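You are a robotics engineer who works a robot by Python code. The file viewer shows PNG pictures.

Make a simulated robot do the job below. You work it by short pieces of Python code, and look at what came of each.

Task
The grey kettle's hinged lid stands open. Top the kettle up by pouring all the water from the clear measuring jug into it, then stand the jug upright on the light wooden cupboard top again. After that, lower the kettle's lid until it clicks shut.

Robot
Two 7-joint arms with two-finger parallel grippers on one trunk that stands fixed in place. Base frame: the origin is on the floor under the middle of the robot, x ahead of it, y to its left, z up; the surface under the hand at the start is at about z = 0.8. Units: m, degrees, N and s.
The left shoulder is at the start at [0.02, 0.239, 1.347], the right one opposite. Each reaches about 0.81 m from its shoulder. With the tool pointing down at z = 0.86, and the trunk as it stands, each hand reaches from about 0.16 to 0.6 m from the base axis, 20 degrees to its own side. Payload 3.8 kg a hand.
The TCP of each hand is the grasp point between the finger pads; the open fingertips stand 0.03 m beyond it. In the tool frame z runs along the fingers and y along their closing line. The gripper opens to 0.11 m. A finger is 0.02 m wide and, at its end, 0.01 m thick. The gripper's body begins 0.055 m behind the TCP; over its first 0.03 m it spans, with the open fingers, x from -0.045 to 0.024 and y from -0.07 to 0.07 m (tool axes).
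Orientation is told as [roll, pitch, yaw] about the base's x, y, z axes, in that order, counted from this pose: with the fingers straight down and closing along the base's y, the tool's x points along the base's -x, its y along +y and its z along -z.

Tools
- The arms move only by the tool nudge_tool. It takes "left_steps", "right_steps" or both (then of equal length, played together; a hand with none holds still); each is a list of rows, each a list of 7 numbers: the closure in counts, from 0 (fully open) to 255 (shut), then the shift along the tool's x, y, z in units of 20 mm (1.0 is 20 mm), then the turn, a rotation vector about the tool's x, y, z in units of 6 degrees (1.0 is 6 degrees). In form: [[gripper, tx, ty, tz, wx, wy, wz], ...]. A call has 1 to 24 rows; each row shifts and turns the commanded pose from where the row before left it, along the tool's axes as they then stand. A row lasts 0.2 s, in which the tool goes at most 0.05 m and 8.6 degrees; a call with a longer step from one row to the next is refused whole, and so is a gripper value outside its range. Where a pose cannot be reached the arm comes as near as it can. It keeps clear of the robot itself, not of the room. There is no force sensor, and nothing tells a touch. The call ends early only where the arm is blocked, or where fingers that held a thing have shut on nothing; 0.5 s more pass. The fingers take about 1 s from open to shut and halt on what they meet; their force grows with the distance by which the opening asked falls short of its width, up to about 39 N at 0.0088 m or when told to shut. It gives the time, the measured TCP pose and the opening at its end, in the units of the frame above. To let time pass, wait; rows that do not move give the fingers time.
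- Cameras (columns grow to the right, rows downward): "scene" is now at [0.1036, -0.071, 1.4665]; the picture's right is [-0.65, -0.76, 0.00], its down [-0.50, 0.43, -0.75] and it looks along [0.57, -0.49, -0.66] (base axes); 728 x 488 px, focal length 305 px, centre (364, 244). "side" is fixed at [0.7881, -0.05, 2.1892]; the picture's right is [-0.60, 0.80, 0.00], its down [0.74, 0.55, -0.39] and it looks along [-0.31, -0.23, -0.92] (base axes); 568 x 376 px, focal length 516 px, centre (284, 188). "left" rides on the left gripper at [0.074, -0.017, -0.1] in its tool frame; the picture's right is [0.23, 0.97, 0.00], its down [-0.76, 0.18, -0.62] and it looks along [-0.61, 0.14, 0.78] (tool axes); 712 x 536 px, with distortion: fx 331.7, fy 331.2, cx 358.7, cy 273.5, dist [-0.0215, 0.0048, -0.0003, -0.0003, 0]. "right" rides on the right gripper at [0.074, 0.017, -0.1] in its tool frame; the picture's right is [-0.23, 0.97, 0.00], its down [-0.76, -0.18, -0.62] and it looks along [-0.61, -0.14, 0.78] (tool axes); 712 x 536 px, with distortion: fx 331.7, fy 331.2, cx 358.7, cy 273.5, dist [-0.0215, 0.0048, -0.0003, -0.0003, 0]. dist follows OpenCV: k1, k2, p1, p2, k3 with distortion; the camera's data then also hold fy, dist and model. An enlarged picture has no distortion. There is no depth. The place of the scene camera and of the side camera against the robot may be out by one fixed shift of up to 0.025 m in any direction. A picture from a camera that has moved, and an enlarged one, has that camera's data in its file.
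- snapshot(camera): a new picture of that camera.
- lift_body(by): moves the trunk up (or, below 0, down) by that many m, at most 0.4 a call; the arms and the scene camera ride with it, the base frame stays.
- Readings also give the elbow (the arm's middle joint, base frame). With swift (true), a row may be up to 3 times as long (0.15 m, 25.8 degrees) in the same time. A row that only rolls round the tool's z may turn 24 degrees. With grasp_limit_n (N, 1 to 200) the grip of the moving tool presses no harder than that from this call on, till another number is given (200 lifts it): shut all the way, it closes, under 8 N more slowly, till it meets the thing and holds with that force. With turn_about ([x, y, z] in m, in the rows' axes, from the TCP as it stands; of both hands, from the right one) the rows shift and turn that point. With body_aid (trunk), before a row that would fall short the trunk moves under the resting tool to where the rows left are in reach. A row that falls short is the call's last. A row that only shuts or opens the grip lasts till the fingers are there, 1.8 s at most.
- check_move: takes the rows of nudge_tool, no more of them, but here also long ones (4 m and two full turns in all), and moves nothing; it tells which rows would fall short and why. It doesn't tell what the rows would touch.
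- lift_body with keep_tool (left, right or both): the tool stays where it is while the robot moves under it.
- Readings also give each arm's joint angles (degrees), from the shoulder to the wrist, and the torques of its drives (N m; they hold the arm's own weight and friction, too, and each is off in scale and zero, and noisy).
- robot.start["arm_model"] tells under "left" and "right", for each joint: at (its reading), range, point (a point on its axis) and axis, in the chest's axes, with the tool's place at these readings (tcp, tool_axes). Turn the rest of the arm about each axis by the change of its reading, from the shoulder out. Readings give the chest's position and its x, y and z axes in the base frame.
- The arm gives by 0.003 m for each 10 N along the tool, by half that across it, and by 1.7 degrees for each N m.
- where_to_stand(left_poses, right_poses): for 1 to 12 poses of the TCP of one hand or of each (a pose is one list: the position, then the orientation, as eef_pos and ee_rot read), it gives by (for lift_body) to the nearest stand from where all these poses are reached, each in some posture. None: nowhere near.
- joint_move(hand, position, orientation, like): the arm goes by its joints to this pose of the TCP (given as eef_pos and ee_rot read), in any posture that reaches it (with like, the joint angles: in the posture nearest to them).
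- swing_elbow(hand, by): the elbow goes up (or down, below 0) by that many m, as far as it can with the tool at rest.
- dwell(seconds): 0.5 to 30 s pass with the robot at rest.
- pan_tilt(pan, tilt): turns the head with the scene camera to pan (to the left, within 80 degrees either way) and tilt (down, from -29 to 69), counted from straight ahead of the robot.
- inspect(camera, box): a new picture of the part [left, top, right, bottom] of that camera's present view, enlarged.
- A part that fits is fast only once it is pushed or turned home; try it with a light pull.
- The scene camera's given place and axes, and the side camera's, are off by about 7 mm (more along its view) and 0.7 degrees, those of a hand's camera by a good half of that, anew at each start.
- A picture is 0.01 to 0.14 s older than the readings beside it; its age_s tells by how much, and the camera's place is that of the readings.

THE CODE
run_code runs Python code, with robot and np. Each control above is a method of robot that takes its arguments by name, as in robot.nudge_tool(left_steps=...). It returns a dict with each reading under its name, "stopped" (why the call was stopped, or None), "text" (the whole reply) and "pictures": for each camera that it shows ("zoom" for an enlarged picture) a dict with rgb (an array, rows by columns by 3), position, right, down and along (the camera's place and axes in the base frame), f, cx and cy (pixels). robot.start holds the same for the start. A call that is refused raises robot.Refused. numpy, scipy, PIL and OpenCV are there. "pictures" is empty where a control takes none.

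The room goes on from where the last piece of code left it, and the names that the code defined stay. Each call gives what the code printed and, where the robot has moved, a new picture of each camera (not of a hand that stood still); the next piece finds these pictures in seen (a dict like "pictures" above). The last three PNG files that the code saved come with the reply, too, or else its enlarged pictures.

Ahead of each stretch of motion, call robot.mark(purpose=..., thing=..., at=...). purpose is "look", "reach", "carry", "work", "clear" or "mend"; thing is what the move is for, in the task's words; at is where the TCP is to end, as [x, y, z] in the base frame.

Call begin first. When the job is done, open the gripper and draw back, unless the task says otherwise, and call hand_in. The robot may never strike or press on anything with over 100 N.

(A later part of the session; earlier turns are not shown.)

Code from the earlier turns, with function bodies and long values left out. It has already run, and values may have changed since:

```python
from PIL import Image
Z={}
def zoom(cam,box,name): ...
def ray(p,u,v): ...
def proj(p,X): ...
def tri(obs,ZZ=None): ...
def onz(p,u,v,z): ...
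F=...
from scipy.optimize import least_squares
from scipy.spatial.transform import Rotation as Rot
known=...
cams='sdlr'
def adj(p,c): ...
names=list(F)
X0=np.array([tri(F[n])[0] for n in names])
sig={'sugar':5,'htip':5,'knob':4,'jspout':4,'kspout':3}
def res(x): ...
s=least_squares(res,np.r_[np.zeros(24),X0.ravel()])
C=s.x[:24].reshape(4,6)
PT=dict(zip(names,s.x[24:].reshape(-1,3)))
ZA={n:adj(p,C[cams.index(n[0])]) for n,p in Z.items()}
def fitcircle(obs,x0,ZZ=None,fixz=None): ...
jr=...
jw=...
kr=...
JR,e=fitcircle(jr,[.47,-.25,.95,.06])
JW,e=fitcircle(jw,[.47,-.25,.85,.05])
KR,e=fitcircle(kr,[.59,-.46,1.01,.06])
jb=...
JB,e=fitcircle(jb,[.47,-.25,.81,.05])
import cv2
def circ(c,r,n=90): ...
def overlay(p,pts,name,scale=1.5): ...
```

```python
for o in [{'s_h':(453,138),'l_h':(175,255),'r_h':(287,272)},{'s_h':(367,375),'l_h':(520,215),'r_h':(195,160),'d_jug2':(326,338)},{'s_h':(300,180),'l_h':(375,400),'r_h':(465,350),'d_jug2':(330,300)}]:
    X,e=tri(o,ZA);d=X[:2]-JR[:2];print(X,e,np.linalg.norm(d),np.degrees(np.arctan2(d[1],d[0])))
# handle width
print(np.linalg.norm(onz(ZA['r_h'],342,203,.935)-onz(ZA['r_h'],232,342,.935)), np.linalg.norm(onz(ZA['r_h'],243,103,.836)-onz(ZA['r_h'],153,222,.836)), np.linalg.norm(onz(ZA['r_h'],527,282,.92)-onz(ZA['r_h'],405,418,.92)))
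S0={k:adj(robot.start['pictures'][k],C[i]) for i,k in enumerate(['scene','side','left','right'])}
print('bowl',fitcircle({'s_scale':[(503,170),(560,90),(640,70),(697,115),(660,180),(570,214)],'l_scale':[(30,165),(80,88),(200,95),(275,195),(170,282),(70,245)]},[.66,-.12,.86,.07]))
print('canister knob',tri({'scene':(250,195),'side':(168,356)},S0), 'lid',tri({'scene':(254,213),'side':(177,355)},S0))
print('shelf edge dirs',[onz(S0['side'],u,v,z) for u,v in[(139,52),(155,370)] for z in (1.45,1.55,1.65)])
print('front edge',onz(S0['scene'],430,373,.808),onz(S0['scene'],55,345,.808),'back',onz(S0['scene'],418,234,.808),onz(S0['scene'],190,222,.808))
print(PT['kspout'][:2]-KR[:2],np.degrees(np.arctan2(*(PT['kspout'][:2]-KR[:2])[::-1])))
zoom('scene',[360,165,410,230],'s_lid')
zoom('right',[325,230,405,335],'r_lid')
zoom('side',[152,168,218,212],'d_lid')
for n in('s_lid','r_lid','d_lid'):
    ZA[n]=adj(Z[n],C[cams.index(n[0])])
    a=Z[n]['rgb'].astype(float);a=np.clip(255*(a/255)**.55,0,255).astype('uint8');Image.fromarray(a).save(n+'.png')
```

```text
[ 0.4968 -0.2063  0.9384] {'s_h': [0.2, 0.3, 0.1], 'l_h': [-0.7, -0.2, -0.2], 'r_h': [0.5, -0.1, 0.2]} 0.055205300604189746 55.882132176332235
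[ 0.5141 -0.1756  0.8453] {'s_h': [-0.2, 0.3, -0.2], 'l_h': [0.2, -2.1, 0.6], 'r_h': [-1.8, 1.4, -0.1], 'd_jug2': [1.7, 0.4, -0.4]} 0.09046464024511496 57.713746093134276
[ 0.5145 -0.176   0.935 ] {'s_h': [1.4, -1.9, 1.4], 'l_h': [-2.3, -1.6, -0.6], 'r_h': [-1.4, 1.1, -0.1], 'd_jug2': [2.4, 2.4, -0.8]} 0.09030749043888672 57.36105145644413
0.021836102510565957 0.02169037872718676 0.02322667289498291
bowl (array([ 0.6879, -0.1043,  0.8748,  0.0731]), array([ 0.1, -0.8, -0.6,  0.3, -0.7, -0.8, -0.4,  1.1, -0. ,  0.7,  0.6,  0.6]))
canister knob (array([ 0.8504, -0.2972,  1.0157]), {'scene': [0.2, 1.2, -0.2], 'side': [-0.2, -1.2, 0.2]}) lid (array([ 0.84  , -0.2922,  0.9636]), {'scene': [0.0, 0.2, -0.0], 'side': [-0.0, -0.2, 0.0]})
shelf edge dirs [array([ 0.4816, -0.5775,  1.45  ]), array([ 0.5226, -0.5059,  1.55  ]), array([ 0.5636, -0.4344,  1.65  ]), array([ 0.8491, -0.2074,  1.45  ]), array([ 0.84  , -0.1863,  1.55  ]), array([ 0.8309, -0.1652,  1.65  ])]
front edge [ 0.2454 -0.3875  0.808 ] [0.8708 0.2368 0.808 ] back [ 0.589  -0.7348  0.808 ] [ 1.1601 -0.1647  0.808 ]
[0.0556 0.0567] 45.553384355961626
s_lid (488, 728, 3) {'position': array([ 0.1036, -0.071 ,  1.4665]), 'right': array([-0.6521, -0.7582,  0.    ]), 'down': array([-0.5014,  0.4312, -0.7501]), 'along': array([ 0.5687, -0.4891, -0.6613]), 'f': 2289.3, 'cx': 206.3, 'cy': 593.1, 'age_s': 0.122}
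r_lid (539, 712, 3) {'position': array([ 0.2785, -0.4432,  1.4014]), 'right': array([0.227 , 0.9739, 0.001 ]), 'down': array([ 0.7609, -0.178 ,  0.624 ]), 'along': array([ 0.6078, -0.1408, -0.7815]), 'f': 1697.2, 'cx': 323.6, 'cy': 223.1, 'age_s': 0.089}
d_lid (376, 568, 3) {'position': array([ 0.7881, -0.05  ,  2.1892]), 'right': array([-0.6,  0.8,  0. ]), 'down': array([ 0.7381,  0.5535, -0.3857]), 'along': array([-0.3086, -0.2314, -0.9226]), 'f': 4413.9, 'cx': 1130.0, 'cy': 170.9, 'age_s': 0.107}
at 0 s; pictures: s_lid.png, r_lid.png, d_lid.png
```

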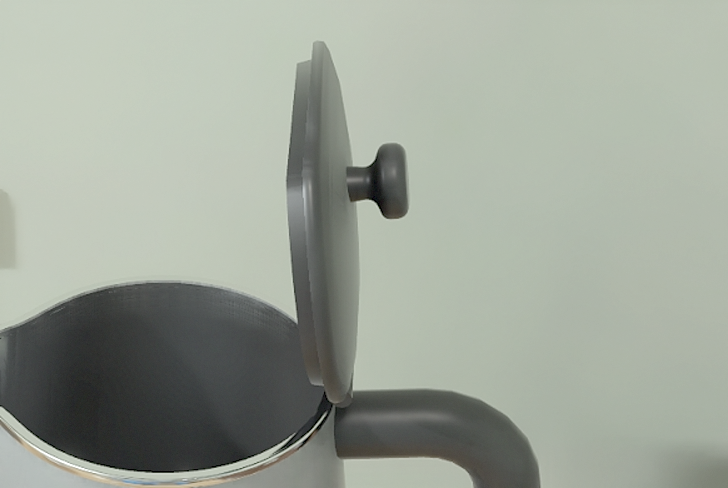

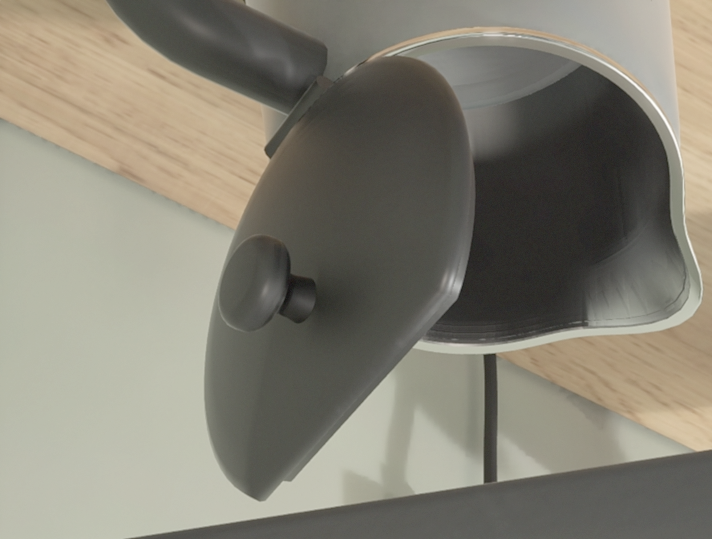

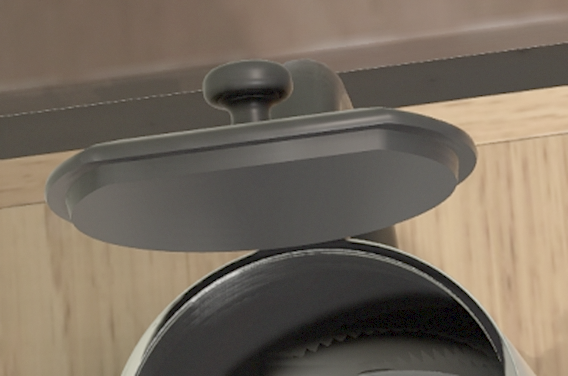

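```python
def line_at(z,L,ZZ):
    A=[];b=[]
    for n,(p,q) in L.items():
        o,d1=ray(ZZ[n],*p);_,d2=ray(ZZ[n],*q);m=np.cross(d1,d2);m/=np.linalg.norm(m)
        A.append(m[:2]);b.append(m@o-m[2]*z)
    x=np.linalg.lstsq(np.array(A),np.array(b),rcond=None)[0];return x,np.array(A)@x-b
L={'s_h':((308,215),(362,375)),'l_h':((418,355),(520,215)),'r_h':((465,350),(198,162))}
for z in(.85,.89,.92):
    x,e=line_at(z,L,ZA);d=x-JR[:2];print(z,x,e*1000,np.linalg.norm(d),np.degrees(np.arctan2(d[1],d[0])))
ka=np.radians(45.5);kf=np.array([np.cos(ka),np.sin(ka),0]);ks=np.array([-kf[1],kf[0],0]);K0=KR[:3].copy()
def kc(X): d=X-K0;return np.array([d@kf,d@ks,X[2]])
for n,o in {'c1':{'s_lid':(318,41),'r_lid':(261,499),'d_lid':(88,150)},'c2':{'s_lid':(308,170),'r_lid':(455,288),'d_lid':(388,113)},'hinge':{'s_lid':(343,402),'r_lid':(324,80)},'knobtop':{'s_lid':(406,181),'r_lid':(243,283),'d_lid':(246,75)},'knobbase':{'s_lid':(348,184),'r_lid':(305,299),'d_lid':(252,130)}}.items():
    X,e=tri(o,ZA);print(n,X,kc(X),e)
o,d=ray(S0['scene'],342,40);bb=np.array([1,-1,0])/2**.5;print('bracket',o+d*(0.95-o@bb)/(d@bb))
R0=np.diag([-1.,1,-1])
def rpy2R(r): return Rot.from_euler('xyz',r,degrees=True).as_matrix()@R0
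def R2rpy(R): return Rot.from_matrix(R@R0.T).as_euler('xyz',degrees=True)
def T(R,p): M=np.eye(4);M[:3,:3]=R;M[:3,3]=p;return M
def pose(r): return T(rpy2R(r['right_ee_rot']),r['right_eef_pos'])
def rows(T0,Ts,g):
    out=[];g=np.broadcast_to(g,len(Ts))
    for M,gi in zip(Ts,g):
        D=np.linalg.inv(T0)@M
        out.append([float(gi)]+(D[:3,3]/.02).tolist()+(np.degrees(Rot.from_matrix(D[:3,:3]).as_rotvec())/6).tolist());T0=M
    return out
Rz=lambda a:Rot.from_euler('z',a,degrees=True).as_matrix()
Ry=lambda a:Rot.from_euler('y',a,degrees=True).as_matrix()
Rx=lambda a:Rot.from_euler('x',a,degrees=True).as_matrix()
# jug frame: origin base centre, x to handle, z up
ZT=0.809;HJ=0.951-ZT
J0=T(Rz(57),[JR[0],JR[1],ZT]);LIP=np.array([-.0704,0,HJ])
def grasp(lean,r=.092,z=.090): return T(Ry(lean)@np.diag([1.,-1,-1]),[r,0,z])
def jugpose(lip,az,th): R=Rz(az)@Ry(-th);return T(R,np.array(lip)-R@LIP)
Tstart=pose(robot.start)
for lean in(12,20):
  for az in(45,30,15):
    G=grasp(lean);h=Rz(az)[:,0]
    Ts=[J0@G@T(np.eye(3),[0,0,-.1]),J0@G,T(np.eye(3),[0,0,.1])@J0@G]
    for th,back,z in[(50,.03,1.07),(70,.02,1.045),(90,.015,1.04),(110,.015,1.04)]:
        Ts.append(jugpose([*(K0+back*h)[:2],z],az,th)@G)
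    print(lean,az,[round(np.linalg.norm((M@[0,0,-.19,1])[:3]-[.02,-.239,1.347]),3) for M in Ts],robot.check_move(right_steps=rows(Tstart,Ts,0))['text'])
```

```text
0.85 [ 0.5173 -0.1754] [ 0.0418 -0.0378 -0.0119] 0.09238824746270008 56.09575235033459
0.89 [ 0.5179 -0.1749] [ 0.1703 -0.154  -0.0486] 0.0931415883780357 55.970148474885974
0.92 [ 0.5184 -0.1745] [ 0.2666 -0.2411 -0.0762] 0.09370688367850388 55.877271218227705
c1 [ 0.5815 -0.527   1.1218] [-0.0471 -0.0388  1.1218] {'s_lid': [0.1, -0.0, 0.2], 'r_lid': [-0.3, 1.4, -0.8], 'd_lid': [0.2, -1.4, 0.6]}
c2 [ 0.5261 -0.4705  1.1214] [-0.0457  0.0404  1.1214] {'s_lid': [0.4, 0.6, -0.2], 'r_lid': [-0.0, -0.3, 0.0], 'd_lid': [-0.4, -0.3, 0.2]}
hinge [ 0.5356 -0.5019  1.0162] [-0.0613  0.0116  1.0162] {'s_lid': [-0.2, -0.1, -0.1], 'r_lid': [0.2, 0.1, 0.1]}
knobtop [ 0.5343 -0.5206  1.0949] [-0.0756 -0.0005  1.0949] {'s_lid': [1.0, 0.8, 0.2], 'r_lid': [-1.0, 1.2, -1.1], 'd_lid': [-0.1, -2.0, 0.9]}
knobbase [ 0.5455 -0.5081  1.0932] [-0.0588  0.0002  1.0932] {'s_lid': [-0.0, -0.1, 0.0], 'r_lid': [-0.2, 1.0, -0.4], 'd_lid': [0.2, -0.9, 0.3]}
bracket [ 0.7701 -0.5734  1.3599]
12 45 [np.float64(0.565), np.float64(0.588), np.float64(0.551), np.float64(0.636), np.float64(0.601), np.float64(0.584), np.float64(0.588)] right hand would fall short: row 1, 2, 3, 4, 5, 6, 7 (row 1: joint 1, 2 at its end (1 is at the shoulder); short by 0.152 m and 40.0 degrees; another posture of the arm reaches the last pose; with body_aid the robot looks for a place from which the rows are in reach)
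12 30 [np.float64(0.565), np.float64(0.588), np.float64(0.551), np.float64(0.649), np.float64(0.592), np.float64(0.555), np.float64(0.544)] right hand would fall short: row 1, 2, 3, 4, 5, 6, 7 (row 1: joint 1, 2 at its end (1 is at the shoulder); short by 0.152 m and 40.0 degrees; another posture of the arm reaches the last pose; with body_aid the robot looks for a place from which the rows are in reach)
12 15 [np.float64(0.565), np.float64(0.588), np.float64(0.551), np.float64(0.658), np.float64(0.586), np.float64(0.531), np.float64(0.506)] right hand would fall short: row 1, 2, 3, 4, 5 (row 1: joint 1, 2 at its end (1 is at the shoulder); short by 0.152 m and 40.0 degrees; another posture of the arm reaches the last pose; with body_aid the robot looks for a place from which the rows are in reach)
20 45 [np.float64(0.596), np.float64(0.607), np.float64(0.57), np.float64(0.646), np.float64(0.604), np.float64(0.582), np.float64(0.581)] right hand would fall short: row 1, 2, 3, 4, 5, 6, 7 (row 1: joint 1, 2 at its end (1 is at the shoulder); short by 0.178 m and 46.0 degrees; another posture of the arm reaches the last pose; with body_aid the robot looks for a place from which the rows are in reach)
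20 30 [np.float64(0.596), np.float64(0.607), np.float64(0.57), np.float64(0.663), np.float64(0.6), np.float64(0.555), np.float64(0.536)] right hand would fall short: row 1, 2, 3, 4, 5, 6 (row 1: joint 1, 2 at its end (1 is at the shoulder); short by 0.178 m and 46.0 degrees; another posture of the arm reaches the last pose; with body_aid the robot looks for a place from which the rows are in reach)
20 15 [np.float64(0.596), np.float64(0.607), np.float64(0.57), np.float64(0.676), np.float64(0.596), np.float64(0.532), np.float64(0.497)] right hand would fall short: row 1, 2, 3, 4, 5 (row 1: joint 1, 2 at its end (1 is at the shoulder); short by 0.178 m and 46.0 degrees; another posture of the arm reaches the last pose; with body_aid the robot looks for a place from which the rows are in reach)
at 0 s; pictures: scene, side
```

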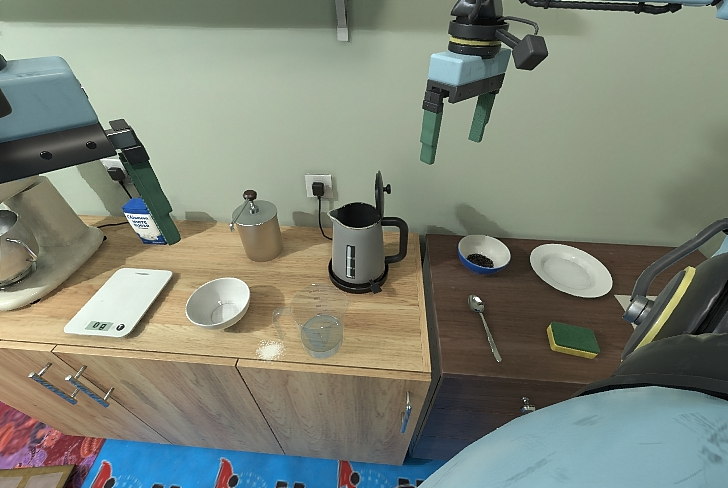

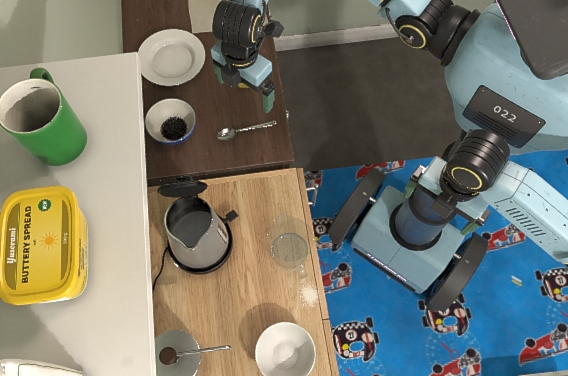

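```python
AM=robot.start['arm_model']['right'];qa=np.array(AM['at']);rng=np.array(AM['range']);CH=np.array([0,0,1.3473])
def fk(q,full=False):
    M=np.eye(4);pts=[]
    for i in range(7):
        a=np.array(AM['axis'][i]);a=a/np.linalg.norm(a);p=np.array(AM['point'][i]);pts.append((M@[*p,1])[:3]+CH)
        R=Rot.from_rotvec(a*np.radians(q[i]-qa[i])).as_matrix();M=M@T(R,p-R@p)
    M=M@T(R0,AM['tcp']);M[:3,3]+=CH
    return (M,np.array(pts)) if full else M
def perr(M,Tg): return np.r_[(M[:3,3]-Tg[:3,3])*1000,Rot.from_matrix(M[:3,:3]@Tg[:3,:3].T).as_rotvec()*300]
def ik(Tg,q0,ez=None):
    def r(q):
        M,P=fk(q,True);return np.r_[perr(M,Tg),(q-q0)*.02,0 if ez is None else (P[3,2]-ez)*100]
    s=least_squares(r,np.clip(q0,rng[:,0]+1,rng[:,1]-1),bounds=(rng[:,0],rng[:,1]));return s.x,np.linalg.norm(perr(fk(s.x),Tg))
AZ=56.
J0=T(Rz(AZ),[JR[0],JR[1],ZT])
def graspA(phi=15,s=.014,r=.0932,z=.090):
    zt=np.array([0,-np.cos(np.radians(phi)),-np.sin(np.radians(phi))]);yt=np.array([-1.,0,0]);xt=np.cross(yt,zt)
    return T(np.c_[xt,yt,zt],np.array([r,0,z])-s*zt)
G=graspA();TG=J0@G;print(TG,R2rpy(TG[:3,:3]))
Tpre=TG@T(np.eye(3),[0,0,-.085]);print(Tpre[:3,3])
rs=np.random.RandomState(0)
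for ez in(1.08,1.14,1.2):
    S=[]
    for k in range(14):
        q,e=ik(Tpre,rs.uniform(rng[:,0],rng[:,1])*.6,ez)
        q,e=ik(Tpre,q,ez)
        if e<1 and not any(np.abs(q-x).max()<8 for x in S):S.append(q);print(ez,q.round(0),fk(q,True)[1][3],np.abs(q-qa).max())
```

```text
[[ 0.2146 -0.5592  0.8008  0.5067]
 [-0.1447 -0.829  -0.5401 -0.1672]
 [ 0.9659  0.     -0.2588  0.9026]
 [ 0.      0.      0.      1.    ]] [  0.  75. 146.]
[ 0.4386 -0.1213  0.9246]
1.08 [  -7.  -23.  -13.   81. -103.  -48.  -90.] [ 0.0116 -0.1068  1.0518] 138.36066739389014
1.08 [ -7. -23. -13.  81.  77.  48.  90.] [ 0.0116 -0.1068  1.0518] 250.87313412488786
1.08 [  33.   13.  -87.   81.  -34. -103.  -69.] [ 0.197  -0.2835  1.08  ] 193.17984195686756
1.14 [ -7. -23. -13.  81.  77.  48.  90.] [ 0.0115 -0.1068  1.0518] 250.86869176066637
1.14 [  -7.  -23.  -13.   81. -103.  -48.  -90.] [ 0.0115 -0.1068  1.0518] 138.362807184232
1.14 [  52.   10. -114.   81.   -6. -110.  -49.] [ 0.2671 -0.2665  1.14  ] 200.26500205770242
1.2 [  67.   -1. -138.   81.   22. -107.  -29.] [ 0.3071 -0.2133  1.1999] 197.47336279693445
1.2 [ -7. -23. -13.  81.  77.  48.  90.] [ 0.0115 -0.1068  1.0518] 250.86424325019095
1.2 [  -7.  -23.  -13.   81. -103.  -48.  -90.] [ 0.0115 -0.1068  1.0518] 138.3649252314858
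1.2 [  46.   12. -105.   81.  164.  109.  124.] [ 0.2458 -0.2775  1.1186] 284.55867156461113
at 0 s; pictures: none, as the robot has not moved
```

```python
def tr(v): return T(np.eye(3),v)
def keyposes(G,az):
    h=Rz(az)[:,0]
    Ts=[J0@G@tr([0,0,-.055]),J0@G,tr([0,0,.1])@J0@G]
    for th,back,z in[(45,.035,1.075),(70,.02,1.045),(90,.015,1.04),(110,.015,1.04)]:
        Ts.append(jugpose([*(K0+back*h)[:2],z],az,th)@G)
    return Ts
for phi in(15,20):
    G=graspA(phi)
    for az in (56,):
        Ts=keyposes(G,az)
        print(phi,az,robot.check_move(right_steps=rows(Tstart,Ts,0))['text'])
        for q in (np.array([33,13,-87,81,-34,-103,-69.]),np.array([20,10,-60,81,-60,-90,-80.])):
            for M in Ts:
                q,e=ik(M,q);print('  ',q.round(0),round(e,1),fk(q,True)[1][3],M[:3,3])
            print()
print(robot.where_to_stand(right_poses=[[*M[:3,3],*R2rpy(M[:3,:3])] for M in Ts])['text'])
```

```text
15 56 right hand would fall short: row 1, 2, 3, 4, 5, 6, 7 (row 1: joint 1, 2 at its end (1 is at the shoulder); short by 0.27 m and 81.0 degrees; another posture of the arm reaches the last pose; with body_aid the robot looks for a place from which the rows are in reach)
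   [ 35.  14. -86.  77. -33. -99. -68.] 0.0 [ 0.2034 -0.2875  1.085 ] [ 0.4627 -0.1375  0.9169]
   [ 37.  14. -84.  68. -31. -90. -65.] 0.0 [ 0.215  -0.2879  1.0936] [ 0.5067 -0.1672  0.9026]
   [  42.   21.  -81.   90.  -27. -100.  -77.] 0.0 [ 0.2322 -0.3288  1.12  ] [ 0.5067 -0.1672  1.0026]
   [ 54.  33. -59.  80. -17. -62. -53.] 0.0 [ 0.257  -0.395   1.1915] [ 0.679  -0.3054  1.1565]
   [ 44.  43. -48.  92. -21. -56. -31.] 0.0 [ 0.2072 -0.443   1.1798] [ 0.6435 -0.358   1.1822]
   [ 34.  50. -37.  99. -25. -50. -11.] 0.0 [ 0.1628 -0.4726  1.1748] [ 0.6111 -0.4062  1.2036]
   [ 20.  51. -22. 102. -32. -43.  10.] 0.0 [ 0.118  -0.4837  1.1596] [ 0.5782 -0.455   1.2103]

   [ 18.   9. -60.  77. -55. -86. -81.] 0.0 [ 0.1348 -0.2634  1.0456] [ 0.4627 -0.1375  0.9169]
   [ 23.   9. -58.  68. -53. -79. -77.] 0.0 [ 0.1585 -0.265   1.0559] [ 0.5067 -0.1672  0.9026]
   [ 24.  14. -55.  90. -48. -88. -94.] 0.0 [ 0.1635 -0.2944  1.0625] [ 0.5067 -0.1672  1.0026]
   [ 40.  21. -31.  80. -27. -55. -72.] 0.0 [ 0.2365 -0.3424  1.1301] [ 0.679  -0.3054  1.1565]
   [ 30.  25. -18.  92. -25. -47. -58.] 0.0 [ 0.1916 -0.3683  1.1052] [ 0.6435 -0.358   1.1822]
   [ 22.  26.  -5.  99. -20. -39. -47.] 0.0 [ 0.1573 -0.377   1.0887] [ 0.6111 -0.4062  1.2036]
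   [ 16.  23.   7. 102. -15. -30. -38.] 0.0 [ 0.1279 -0.3697  1.0716] [ 0.5782 -0.455   1.2103]

20 56 right hand would fall short: row 1, 2, 3, 4, 5, 6, 7 (row 1: joint 1, 2 at its end (1 is at the shoulder); short by 0.26 m and 77.0 degrees; another posture of the arm reaches the last pose; with body_aid the robot looks for a place from which the rows are in reach)
   [ 35.  16. -83.  82. -29. -98. -71.] 0.0 [ 0.2054 -0.2975  1.0884] [ 0.4642 -0.1385  0.9226]
   [ 37.  16. -82.  72. -27. -88. -68.] 0.0 [ 0.2157 -0.2971  1.0961] [ 0.507  -0.1674  0.9038]
   [  42.   22.  -79.   93.  -22. -100.  -80.] 0.0 [ 0.2326 -0.3333  1.1222] [ 0.507  -0.1674  1.0038]
   [ 53.  35. -56.  82. -11. -59. -58.] 0.0 [ 0.2517 -0.4028  1.1917] [ 0.6789 -0.3063  1.1573]
   [ 41.  44. -43.  93. -16. -50. -36.] 0.0 [ 0.1975 -0.448   1.1755] [ 0.6432 -0.3591  1.1826]
   [ 28.  48. -28.  99. -22. -41. -18.] 0.0 [ 0.1507 -0.4691  1.161 ] [ 0.6107 -0.4073  1.2036]
   [ 14.  43.  -8. 101. -29. -30.  -2.] 0.0 [ 0.1077 -0.4561  1.1239] [ 0.5779 -0.4561  1.2099]

   [ 18.  10. -58.  82. -50. -86. -85.] 0.0 [ 0.1349 -0.2692  1.0462] [ 0.4642 -0.1385  0.9226]
   [ 22.  10. -56.  72. -47. -78. -82.] 0.0 [ 0.1574 -0.2706  1.0559] [ 0.507  -0.1674  0.9038]
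   [ 24.  14. -53.  93. -42. -88. -97.] 0.0 [ 0.165  -0.2951  1.0634] [ 0.507  -0.1674  1.0038]
   [ 40.  22. -29.  82. -20. -54. -79.] 0.0 [ 0.2341 -0.3474  1.1301] [ 0.6789 -0.3063  1.1573]
   [ 29.  26. -14.  93. -16. -44. -66.] 0.0 [ 0.1865 -0.3712  1.1033] [ 0.6432 -0.3591  1.1826]
   [ 21.  26.  -2.  99. -10. -34. -57.] 0.0 [ 0.1518 -0.378   1.0864] [ 0.6107 -0.4073  1.2036]
   [ 15.  23.  10. 101.  -3. -24. -48.] 0.0 [ 0.1228 -0.3715  1.0705] [ 0.5779 -0.4561  1.2099]

by: -0.1
at 0 s; pictures: scene, side
```

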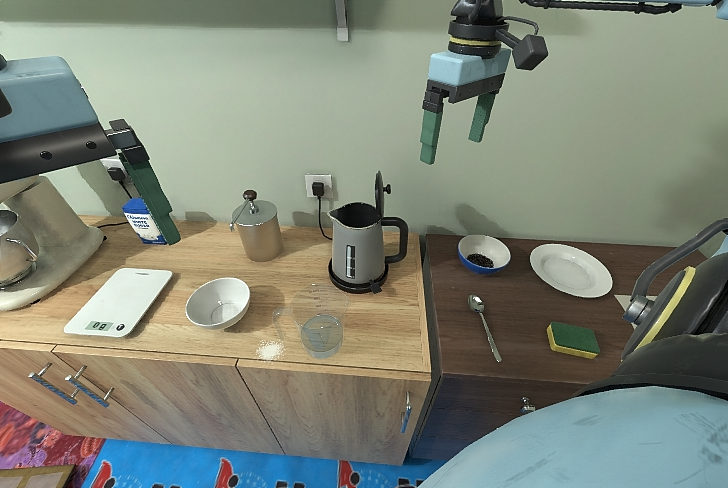

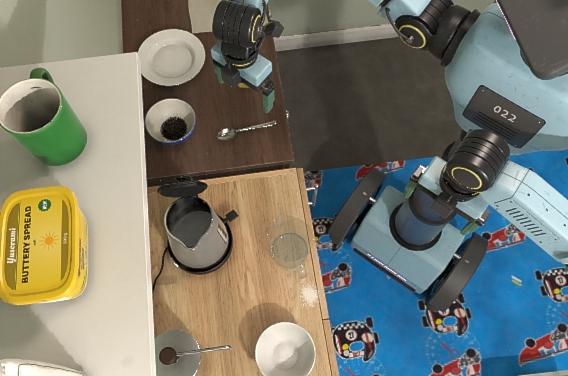

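```python
G=graspA(17)
Ts=keyposes(G,56)
for M in Ts: print(M[:3,3],robot.where_to_stand(right_poses=[[*M[:3,3],*R2rpy(M[:3,:3])]])['text'])
Tpre=tr([0,0,.05])@J0@G@tr([0,0,-.065])
print(Tpre[:3,3],robot.where_to_stand(right_poses=[[*Tpre[:3,3],*R2rpy(Tpre[:3,:3])]])['text'])
q1,e=ik(Tpre,np.array([28,13,-72,81,-42,-95,-76.]));print(q1,e)
for t in np.linspace(0,1,11):
    M,P=fk(qa+(q1-qa)*t,True);print(round(t,1),M[:3,3],'dir',M[:3,2],'elb',P[3],'wr',P[5],'b',round(M[:3,3]@bb,3))
```

```text
[ 0.4632 -0.1379  0.9192] by: -0.1
[ 0.5068 -0.1673  0.9031] by: -0.1
[ 0.5068 -0.1673  1.0031] by: 0.0
[ 0.679  -0.3058  1.1568] by: -0.1
[ 0.6434 -0.3585  1.1823] by: 0.0
[ 0.6109 -0.4066  1.2036] by: 0.0
[ 0.578  -0.4554  1.2101] by: 0.0
[ 0.4553 -0.1325  0.9721] by: 0.0
[  28.0531   15.5808  -72.0726   91.3763  -40.6328 -100.0055  -83.2196] 0.002097869630086069
0.0 [ 0.352  -0.4589  1.3021] dir [ 0.  0. -1.] elb [ 0.0621 -0.5312  1.4797] wr [ 0.352  -0.4589  1.4921] b 0.573
0.1 [ 0.394  -0.4505  1.2502] dir [ 0.2419  0.2825 -0.9282] elb [ 0.0527 -0.5511  1.4259] wr [ 0.348  -0.5042  1.4266] b 0.597
0.2 [ 0.4374 -0.4395  1.2097] dir [ 0.4824  0.4591 -0.746 ] elb [ 0.0491 -0.5605  1.3689] wr [ 0.3457 -0.5267  1.3514] b 0.62
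0.3 [ 0.4778 -0.4288  1.1744] dir [ 0.6916  0.5037 -0.5176] elb [ 0.0518 -0.5589  1.3112] wr [ 0.3463 -0.5245  1.2727] b 0.641
0.4 [ 0.5111 -0.4166  1.1381] dir [ 0.8498  0.427  -0.309 ] elb [ 0.0605 -0.5466  1.2554] wr [ 0.3497 -0.4978  1.1969] b 0.656
0.5 [ 0.5347 -0.3978  1.0981] dir [ 0.9492  0.2669 -0.1669] elb [ 0.0746 -0.5239  1.204 ] wr [ 0.3543 -0.4485  1.1298] b 0.659
0.6 [ 0.5463 -0.3671  1.0556] dir [ 0.9916  0.0706 -0.1084] elb [ 0.093  -0.4918  1.1591] wr [ 0.3579 -0.3805  1.0762] b 0.646
0.7 [ 0.5445 -0.3219  1.0158] dir [ 0.985  -0.1217 -0.1226] elb [ 0.1142 -0.4516  1.1223] wr [ 0.3574 -0.2988  1.0391] b 0.613
0.8 [ 0.5286 -0.2639  0.9853] dir [ 0.9407 -0.2875 -0.1801] elb [ 0.1366 -0.4048  1.095 ] wr [ 0.3499 -0.2093  1.0195] b 0.56
0.9 [ 0.4985 -0.1983  0.9698] dir [ 0.8721 -0.4228 -0.2465] elb [ 0.1583 -0.3531  1.0778] wr [ 0.3328 -0.118   1.0166] b 0.493
1.0 [ 0.4553 -0.1325  0.9721] dir [ 0.7928 -0.5348 -0.2924] elb [ 0.1776 -0.2982  1.0708] wr [ 0.3046 -0.0309  1.0277] b 0.416
at 0 s; pictures: scene, side
```

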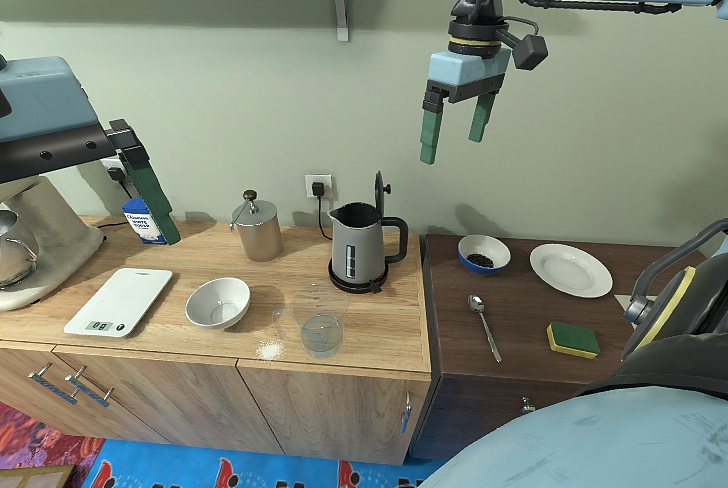

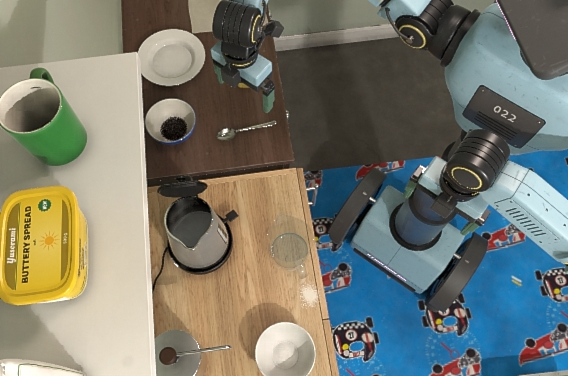

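```python
def box(x,y,z,n=5): return np.array(np.meshgrid(np.linspace(*x,n),np.linspace(*y,n),np.linspace(*z,n))).reshape(3,-1).T
def hand(w):
    P=[box((-.01,.01),(s*w/2,s*(w/2+.01)),(0.005,.03),3) for s in(1,-1)]+[box((-.01,.01),(s*w/2,s*(w/2+.016)),(-.055,.005),5) for s in(1,-1)]
    P+=[box((-.045,.024),(-.07,.07),(-.11,-.055),9),box((-.045,.045),(-.045,.045),(-.23,-.11)),box((.05,.1),(-.01,.045),(-.13,-.08))]
    return np.vstack(P)
def app(M,P): return P@M[:3,:3].T+M[:3,3]
def dcone(P,c,r0,r1,z0,z1):
    r=np.linalg.norm(P[:,:2]-c[:2],axis=1)-np.interp(P[:,2],[z0,z1],[r0,r1]);dz=np.maximum(P[:,2]-z1,z0-P[:,2])
    return np.where((r<0)&(dz<0),np.maximum(r,dz),np.hypot(np.maximum(r,0),np.maximum(dz,0))).min()
LID=app(T(np.c_[kf,ks,[0,0,1]],[K0[0],K0[1],0]),box((-.076,-.038),(-.058,.058),(1.015,1.123),8))
from scipy.spatial import cKDTree
lt=cKDTree(LID)
def clear(P): return np.round([dcone(P,JR,.05,.0595,ZT,.952),dcone(P,K0,.085,.08,ZT,1.018),lt.query(P)[0].min()],3)
Tv=T(Rz(12)@(J0@G)[:3,:3],[.44,-.15,1.08])
q1,e=ik(Tv,np.array([25,20,-62,100,-42,-95,-86.]));print(q1,e,R2rpy(Tv[:3,:3]))
for t in np.linspace(0,1,11):
    M,P=fk(qa+(q1-qa)*t,True);print(round(t,1),M[:3,3],clear(app(M,hand(.11))))
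```

```text
[  27.2127   26.4348  -65.2711  119.4679  -37.7498  -98.7654 -102.2566] 0.0033023825160889485 [  0.  73. 158.]
0.0 [ 0.352  -0.4589  1.3021] [0.341 0.295 0.201]
0.1 [ 0.3878 -0.4345  1.2535] [0.3   0.22  0.128]
0.2 [ 0.4245 -0.4045  1.2225] [0.243 0.163 0.081]
0.3 [ 0.4588 -0.3759  1.205 ] [0.194 0.132 0.078]
0.4 [ 0.4877 -0.3517  1.1937] [0.174 0.124 0.068]
0.5 [ 0.5088 -0.3306  1.1818] [0.16  0.114 0.084]
0.6 [ 0.5203 -0.3084  1.1647] [0.126 0.127 0.091]
0.7 [ 0.5206 -0.2803  1.1421] [0.107 0.14  0.101]
0.8 [ 0.5079 -0.2433  1.117 ] [0.101 0.14  0.14 ]
0.9 [ 0.4811 -0.1983  1.0946] [0.108 0.155 0.185]
1.0 [ 0.44 -0.15  1.08] [0.11  0.212 0.242]
at 0 s; pictures: none, as the robot has not moved
```

```python
robot.mark(purpose='reach',thing='clear measuring jug',at=(J0@G)[:3,3].tolist())
r=robot.joint_move(hand='right',position=Tv[:3,3].tolist(),orientation=R2rpy(Tv[:3,:3]).tolist(),like=q1.tolist())
print(r['text'])
print(robot.check_move(right_steps=rows(pose(r),keyposes(G,56),180))['text'])
```

```text
time: 4.8
left_eef_pos: [0.3557, -0.0042, 1.3373]
left_ee_rot: [0.0, 0.0, 0.0]
left_width: 0.1097
left_joint angles: [104.9, 12.3, -74.7, 97.8, -72.4, 105.7, -90.1]
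left_joint torques: [16.18, 0.02, 7.94, -1.6, 0.15, 0.23, 0.16]
left_elbow: [0.3293, 0.2815, 1.4368]
right_eef_pos: [0.4401, -0.1494, 1.0795]
right_ee_rot: [0.6, 72.9, 158.5]
right_width: 0.1099
right_joint angles: [29.0, 27.1, -67.3, 119.4, -36.6, -99.9, -100.8]
right_joint torques: [8.85, 0.03, 4.35, 4.75, -0.92, 0.32, 0.1]
right_elbow: [0.175, -0.361, 1.0896]
trunk travel left (down, up): [-0.444, 0.126]
chest position: [0.0007, 0.0004, 1.3474]
chest axes: [[1.0, 0.0, 0.0], [0.0, 1.0, 0.0001], [0.0, -0.0001, 1.0]]
head pan, tilt: [-40.7, 41.4]
every row is in reach
at 5 s; pictures: scene, right, side
```

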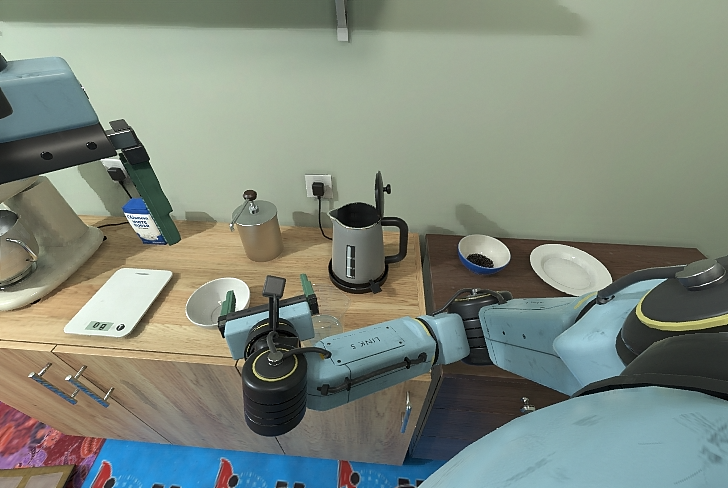

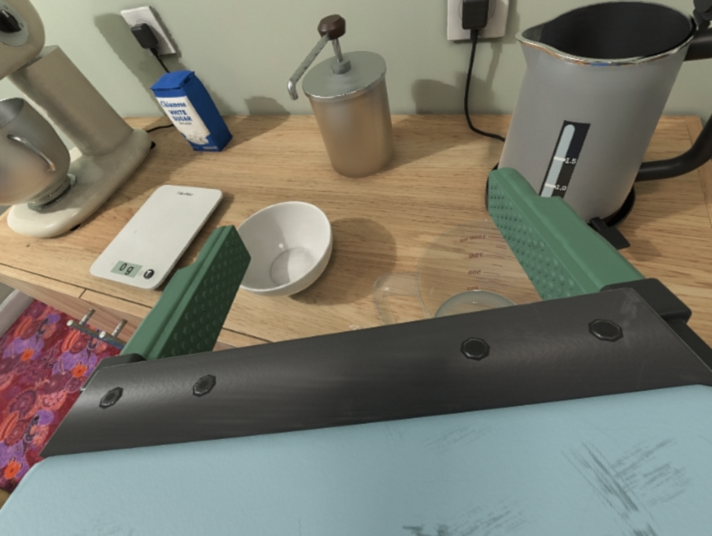

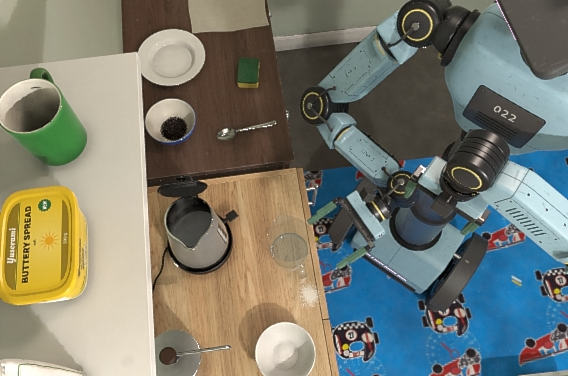

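```python
p0=robot.start['pictures']['right'];B0=np.c_[p0['right'],p0['down'],p0['along']]
CR=np.r_[B0.T@C[3,:3],B0.T@C[3,3:]]
def adjr(p,c=None):
    c=CR if c is None else c
    B=np.c_[p['right'],p['down'],p['along']];return adj(p,np.r_[B@c[:3],B@c[3:]])
def jugmodel(J):
    hb=np.array([[.0925+(z-.04)*.018+dx,0,z] for z in np.linspace(.03,.125,14) for dx in(-.006,.006)]+[[x,0,.1294] for x in np.linspace(.055,.085,8)])
    return [app(J,circ([0,0,HJ],.0585)),app(J,circ([0,0,.037],.0489)),app(J,hb),app(J,LIP[None])]
p=zoom('right',[340,190,560,340],'r_2');overlay(adjr(p),jugmodel(J0)+[np.array([PT[k] for k in('t1000','t750','t500')])],'o1')
p=zoom('right',[490,0,712,215],'r_3');overlay(adjr(p),[circ(KR,KR[3]),np.array([PT[k] for k in('kspout','g15','g05')])],'o2',1.0)
```

```text
r_2 (539, 712, 3) {'position': array([ 0.3646, -0.1375,  1.1801]), 'right': array([-0.4253, -0.8787, -0.2169]), 'down': array([-0.693 ,  0.4703, -0.5463]), 'along': array([ 0.582, -0.082, -0.809]), 'f': 1064.7, 'cx': 60.0, 'cy': 296.8, 'age_s': 0.118}
r_3 (539, 712, 3) {'position': array([ 0.3646, -0.1375,  1.1801]), 'right': array([-0.4253, -0.8787, -0.2169]), 'down': array([-0.693 ,  0.4703, -0.5463]), 'along': array([ 0.582, -0.082, -0.809]), 'f': 806.7, 'cx': -190.5, 'cy': 681.8, 'age_s': 0.118}
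at 5 s; pictures: o1.png, r_3.png, o2.png
```

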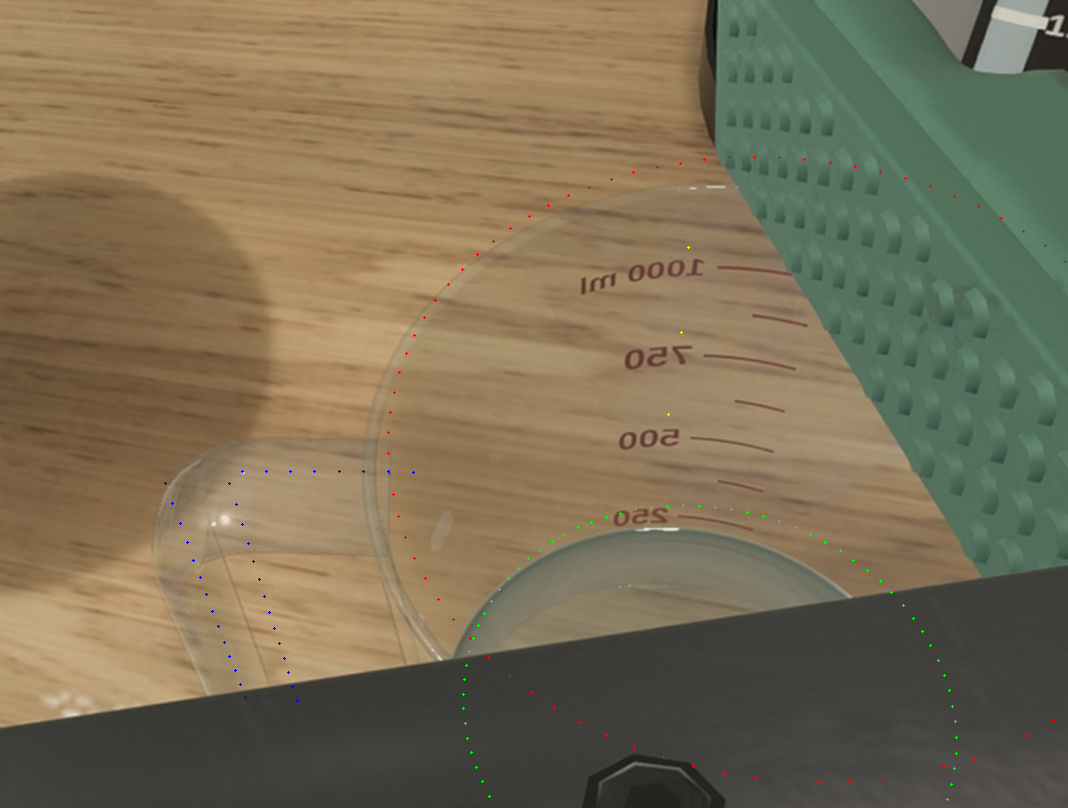

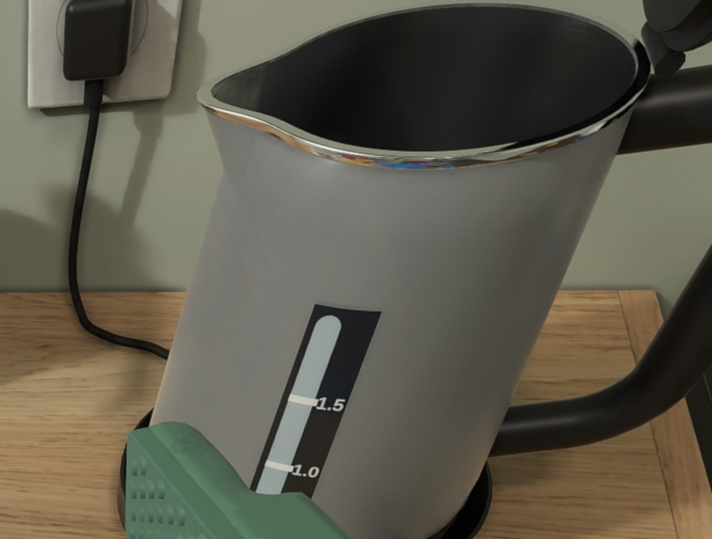

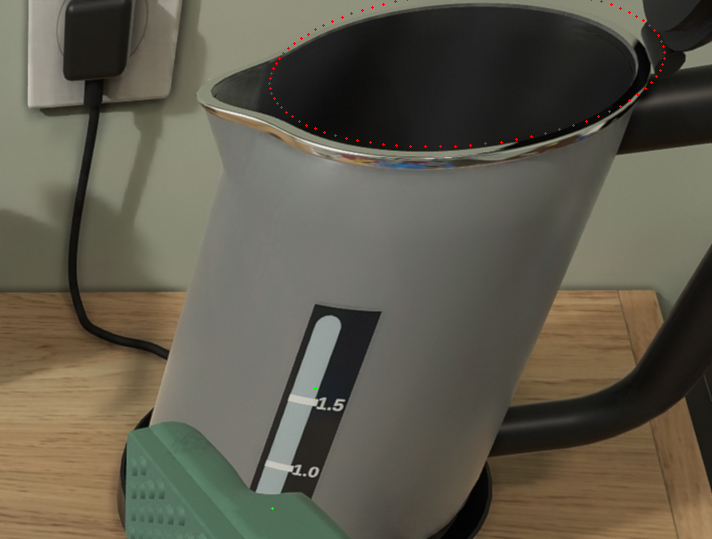

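```python
zoom('right',[60,170,280,350],'r_4');zoom('right',[190,205,290,295],'r_f1');zoom('right',[460,150,560,240],'r_f2')
Tc=pose(r)
for n,s_ in(('r_f1',-1),('r_f2',1)):
    P=app(Tc,np.array([[x,s_*.055,.03] for x in(.01,-.01)]+[[.01,s_*.055,z] for z in(.02,.01,0)]))
    print(n,proj(Z[n],P));overlay(Z[n],[P],n,1)
```

```text
r_4 (539, 712, 3) {'position': array([ 0.3646, -0.1375,  1.1801]), 'right': array([-0.4253, -0.8787, -0.2169]), 'down': array([-0.693 ,  0.4703, -0.5463]), 'along': array([ 0.582, -0.082, -0.809]), 'f': 976.4, 'cx': 918.2, 'cy': 309.4, 'age_s': 0.118}
r_f1 (539, 712, 3) {'position': array([ 0.3646, -0.1375,  1.1801]), 'right': array([-0.4253, -0.8787, -0.2169]), 'down': array([-0.693 ,  0.4703, -0.5463]), 'along': array([ 0.582, -0.082, -0.809]), 'f': 1972.8, 'cx': 1064.9, 'cy': 409.9, 'age_s': 0.118}
r_f2 (539, 712, 3) {'position': array([ 0.3646, -0.1375,  1.1801]), 'right': array([-0.4253, -0.8787, -0.2169]), 'down': array([-0.693 ,  0.4703, -0.5463]), 'along': array([ 0.582, -0.082, -0.809]), 'f': 1958.2, 'cx': -544.4, 'cy': 737.1, 'age_s': 0.118}
r_f1 [[342.5034 156.1682]
 [451.023  358.5424]
 [302.7201 227.6829]
 [258.3597 307.4252]
 [208.5843 396.9015]]
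r_f2 [[198.8575 174.6099]
 [198.664  422.6192]
 [243.7894 235.4526]
 [294.5783 304.2262]
 [352.449  382.5894]]
at 5 s; pictures: r_4.png, r_f1.png, r_f2.png
```

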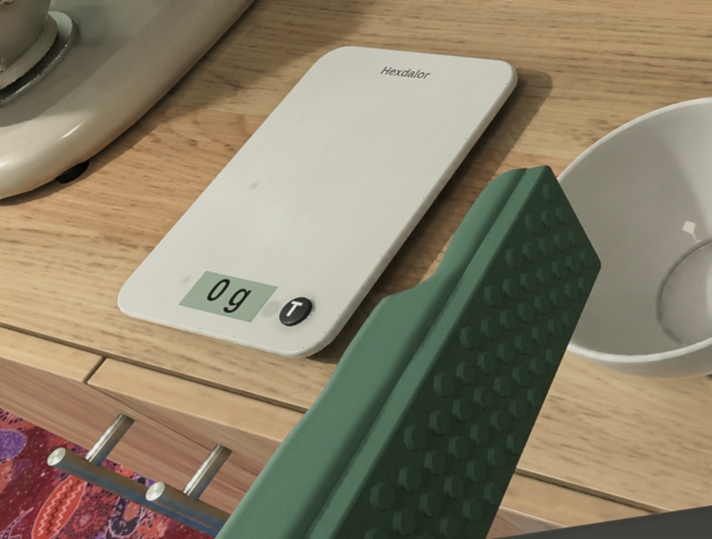

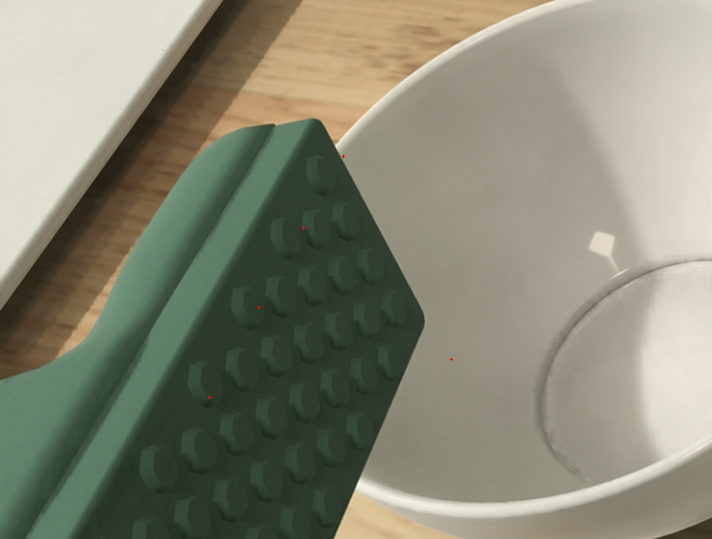

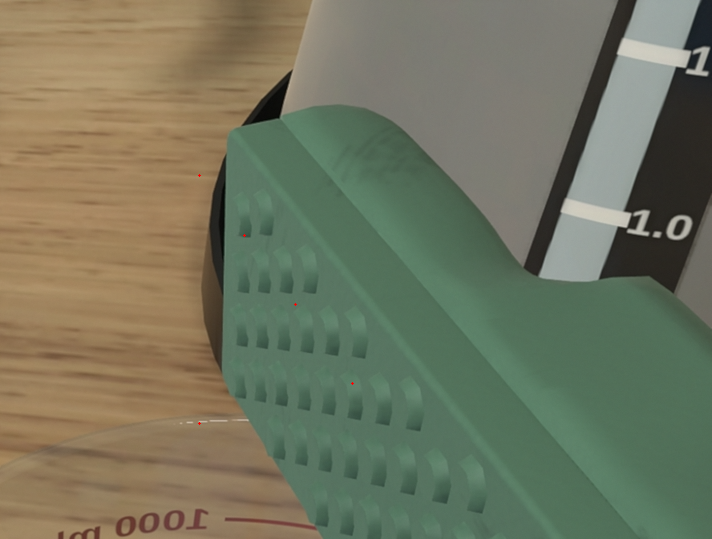

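```python
zoom('left',[160,160,260,250],'l_f1');zoom('left',[425,215,525,305],'l_f2');zoom('side',[295,185,385,280],'d_2')
```

```text
l_f1 (539, 712, 3) {'position': array([ 0.283 , -0.0228,  1.4371]), 'right': array([-0.2274,  0.9738,  0.0013]), 'down': array([0.7619, 0.1771, 0.6231]), 'along': array([ 0.6064,  0.1427, -0.7822]), 'f': 1961.8, 'cx': 1241.0, 'cy': 678.1, 'age_s': 0.114}
l_f2 (539, 712, 3) {'position': array([ 0.283 , -0.0228,  1.4371]), 'right': array([-0.2274,  0.9738,  0.0013]), 'down': array([0.7619, 0.1771, 0.6231]), 'along': array([ 0.6064,  0.1427, -0.7822]), 'f': 1970.9, 'cx': -338.4, 'cy': 350.0, 'age_s': 0.114}
d_2 (376, 568, 3) {'position': array([ 0.7881, -0.05  ,  2.1892]), 'right': array([-0.6,  0.8,  0. ]), 'down': array([ 0.7381,  0.5535, -0.3857]), 'along': array([-0.3086, -0.2314, -0.9226]), 'f': 2044.4, 'cx': 62.4, 'cy': 11.9, 'age_s': 0.103}
at 5 s; pictures: l_f1.png, l_f2.png, d_2.png
```

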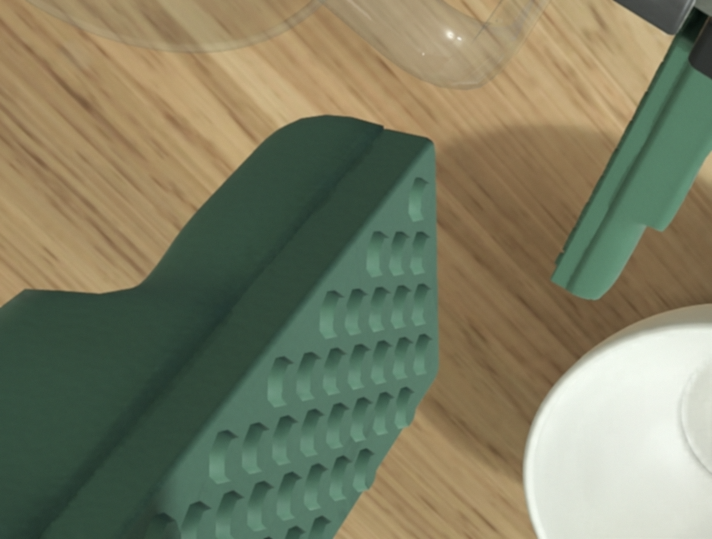

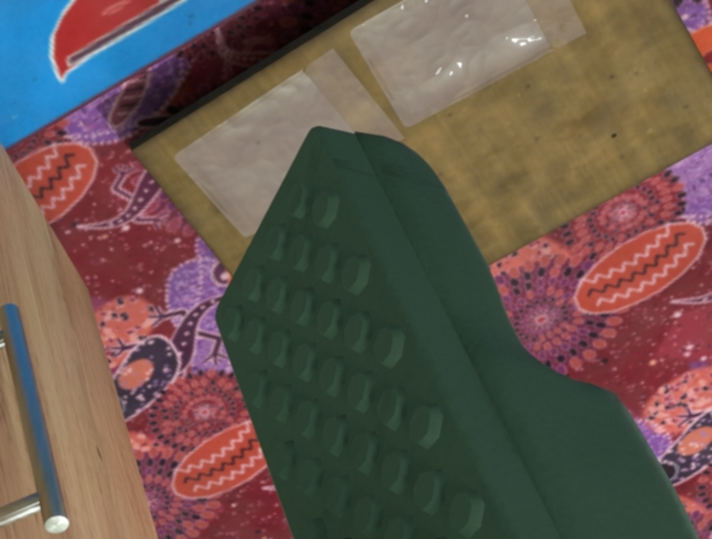

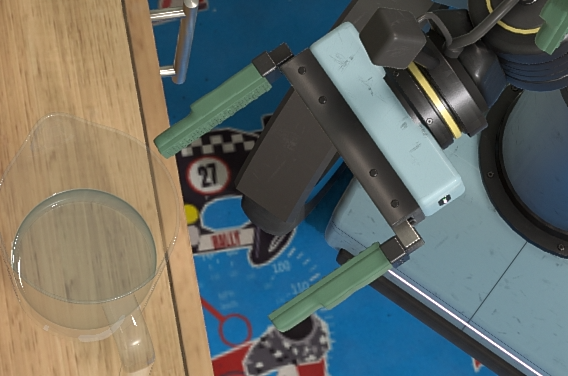

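```python
F['t1000']['r_2']=(666/1.5,271/1.5);F['t750']['r_2']=(658/1.5,357/1.5);F['t500']['r_2']=(649/1.5,439/1.5)
F['kspout']['r_3']=(198,97);F['g15']['r_3']=(302,400);F['T']['r_4']=(295,310);F['hex']['r_4']=(405,73);F['h1']['r_4']=(155,492);F['h2']['r_4']=(56,457)
sig.update({'t1000':3,'t750':2,'t500':2,'h1':2.5,'h2':2.5})
TL=T(R0,[0.3557,-0.0042,1.3373])
tips=[('r_f1',(317,117),Tc,(1,-1)),('r_f1',(426,322),Tc,(-1,-1)),('r_f2',(229,129),Tc,(1,1)),('r_f2',(222,378),Tc,(-1,1)),
('l_f1',(434,139),TL,(1,-1)),('l_f1',(439,368),TL,(-1,-1)),('l_f2',(313,125),TL,(1,1)),('l_f2',(215,313),TL,(-1,1)),
('l_f1',(551,281),Tc,(1,-1)),('d_2',(269,318),Tc,(1,-1)),('d_2',(161,153),Tc,(1,1)),
('s_rh',(423,307),Tstart,(-1,-1)),('s_rh',(467,323),Tstart,(1,-1)),('s_rh',(271,414),Tstart,(1,1))]
def res(x):
    C=x[:24].reshape(4,6);tp=x[24:27];X=x[27:].reshape(-1,3);r=[]
    P={n:adjr(p,C[cams.index(n[0])]) for n,p in Z.items()}
    for n,Xi in zip(names,X):
        for c,uv in F[n].items(): r+=list((proj(P[c],Xi)[0]-uv)/sig.get(n,1.5))
    for c,uv,M,(sx,sy) in tips: r+=list((proj(P[c],app(M,(tp*[sx,sy,1])[None]))[0]-uv)/3)
    r+=list((tp-[.01,.0555,.03])/[.0005,.001,.001])
    for i,(s,a) in enumerate([(.012,.6),(.012,.6),(.003,.35),(.003,.35)]):
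        r+=list(C[i,:3]/s)+list(C[i,3:]/np.radians(a))
    return np.array(r)
s=least_squares(res,np.r_[np.zeros(24),.01,.055,.03,np.array([PT[n] for n in names]).ravel()])
C2=s.x[:24].reshape(4,6);CR=C2[3];print(s.cost,s.x[24:27]);print(np.c_[C2[:,:3]*1000,np.degrees(C2[:,3:])])
PT=dict(zip(names,s.x[27:].reshape(-1,3)))
ZA={n:adjr(p,C2[cams.index(n[0])]) for n,p in Z.items()}
for n in names: print(n,PT[n])
JR,e=fitcircle(jr,JR);print(JR,e.std());JW,e=fitcircle(jw,JW);print(JW,e.std());KR,e=fitcircle(kr,KR);print(KR,e.std());JB,e=fitcircle(jb,JB);print(JB)
L['r_2']=((193/1.5,575/1.5),(237/1.5,688/1.5))
for z in(.85,.89,.92):
    x,e=line_at(z,L,ZA);d=x-JR[:2];print(z,x,e*1000,np.linalg.norm(d),np.degrees(np.arctan2(d[1],d[0])))
```

```text
20.586138867160415 [0.0097 0.0559 0.0303]
[[ -5.2677  -2.6701 -14.6297  -0.3728   0.1107  -0.3361]
 [  3.2894   2.3095  -4.9798  -0.1723   0.5879  -0.3274]
 [  5.7518  -2.4125  -4.708   -0.2697   0.3236  -0.3769]
 [ -0.3349   1.8213   2.8978  -0.2664   0.2087  -0.2472]]
switch [ 0.4845 -0.437   0.8364]
kspout [ 0.6482 -0.4086  1.0099]
jspout [ 0.4268 -0.3077  0.943 ]
sugar [ 0.5278 -0.1375  0.7988]
g05 [ 0.5552 -0.4011  0.8521]
g15 [ 0.5586 -0.4067  0.9177]
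htip [ 0.519  -0.1679  0.8208]
knob [ 0.5397 -0.5204  1.0896]
T [0.8146 0.1176 0.8174]
h1 [0.8087 0.2576 0.7508]
h2 [0.8748 0.324  0.7506]
hex [0.9821 0.0333 0.8142]
sptip [ 0.3119 -0.6356  0.8165]
spend [ 0.1567 -0.5318  0.799 ]
cbr [ 0.598  -0.7443  0.7954]
dbl [ 0.5774 -0.7603  0.7968]
t1000 [ 0.522  -0.2781  0.9168]
t750 [ 0.5185 -0.2759  0.8939]
t500 [ 0.5185 -0.276   0.8631]
[ 0.4685 -0.249   0.9432  0.0594] 0.9177266598624136
[ 0.4686 -0.2489  0.8359  0.0498] 0.6665083145267832
[ 0.5914 -0.4658  1.0092  0.0587] 0.9441549509633318
[ 0.4673 -0.2488  0.8035  0.0499]
0.85 [ 0.5212 -0.1703] [-0.2587  0.4092  0.1472 -0.2032] 0.09475895340110488 56.18376835894038
0.89 [ 0.5217 -0.1698] [ 0.0577  0.4629  0.2001 -0.597 ] 0.0954990457059827 56.080645478349254
0.92 [ 0.5222 -0.1694] [ 0.295   0.5031  0.2397 -0.8924] 0.09605431521431032 56.004346351440915
at 5 s; pictures: none, as the robot has not moved
```

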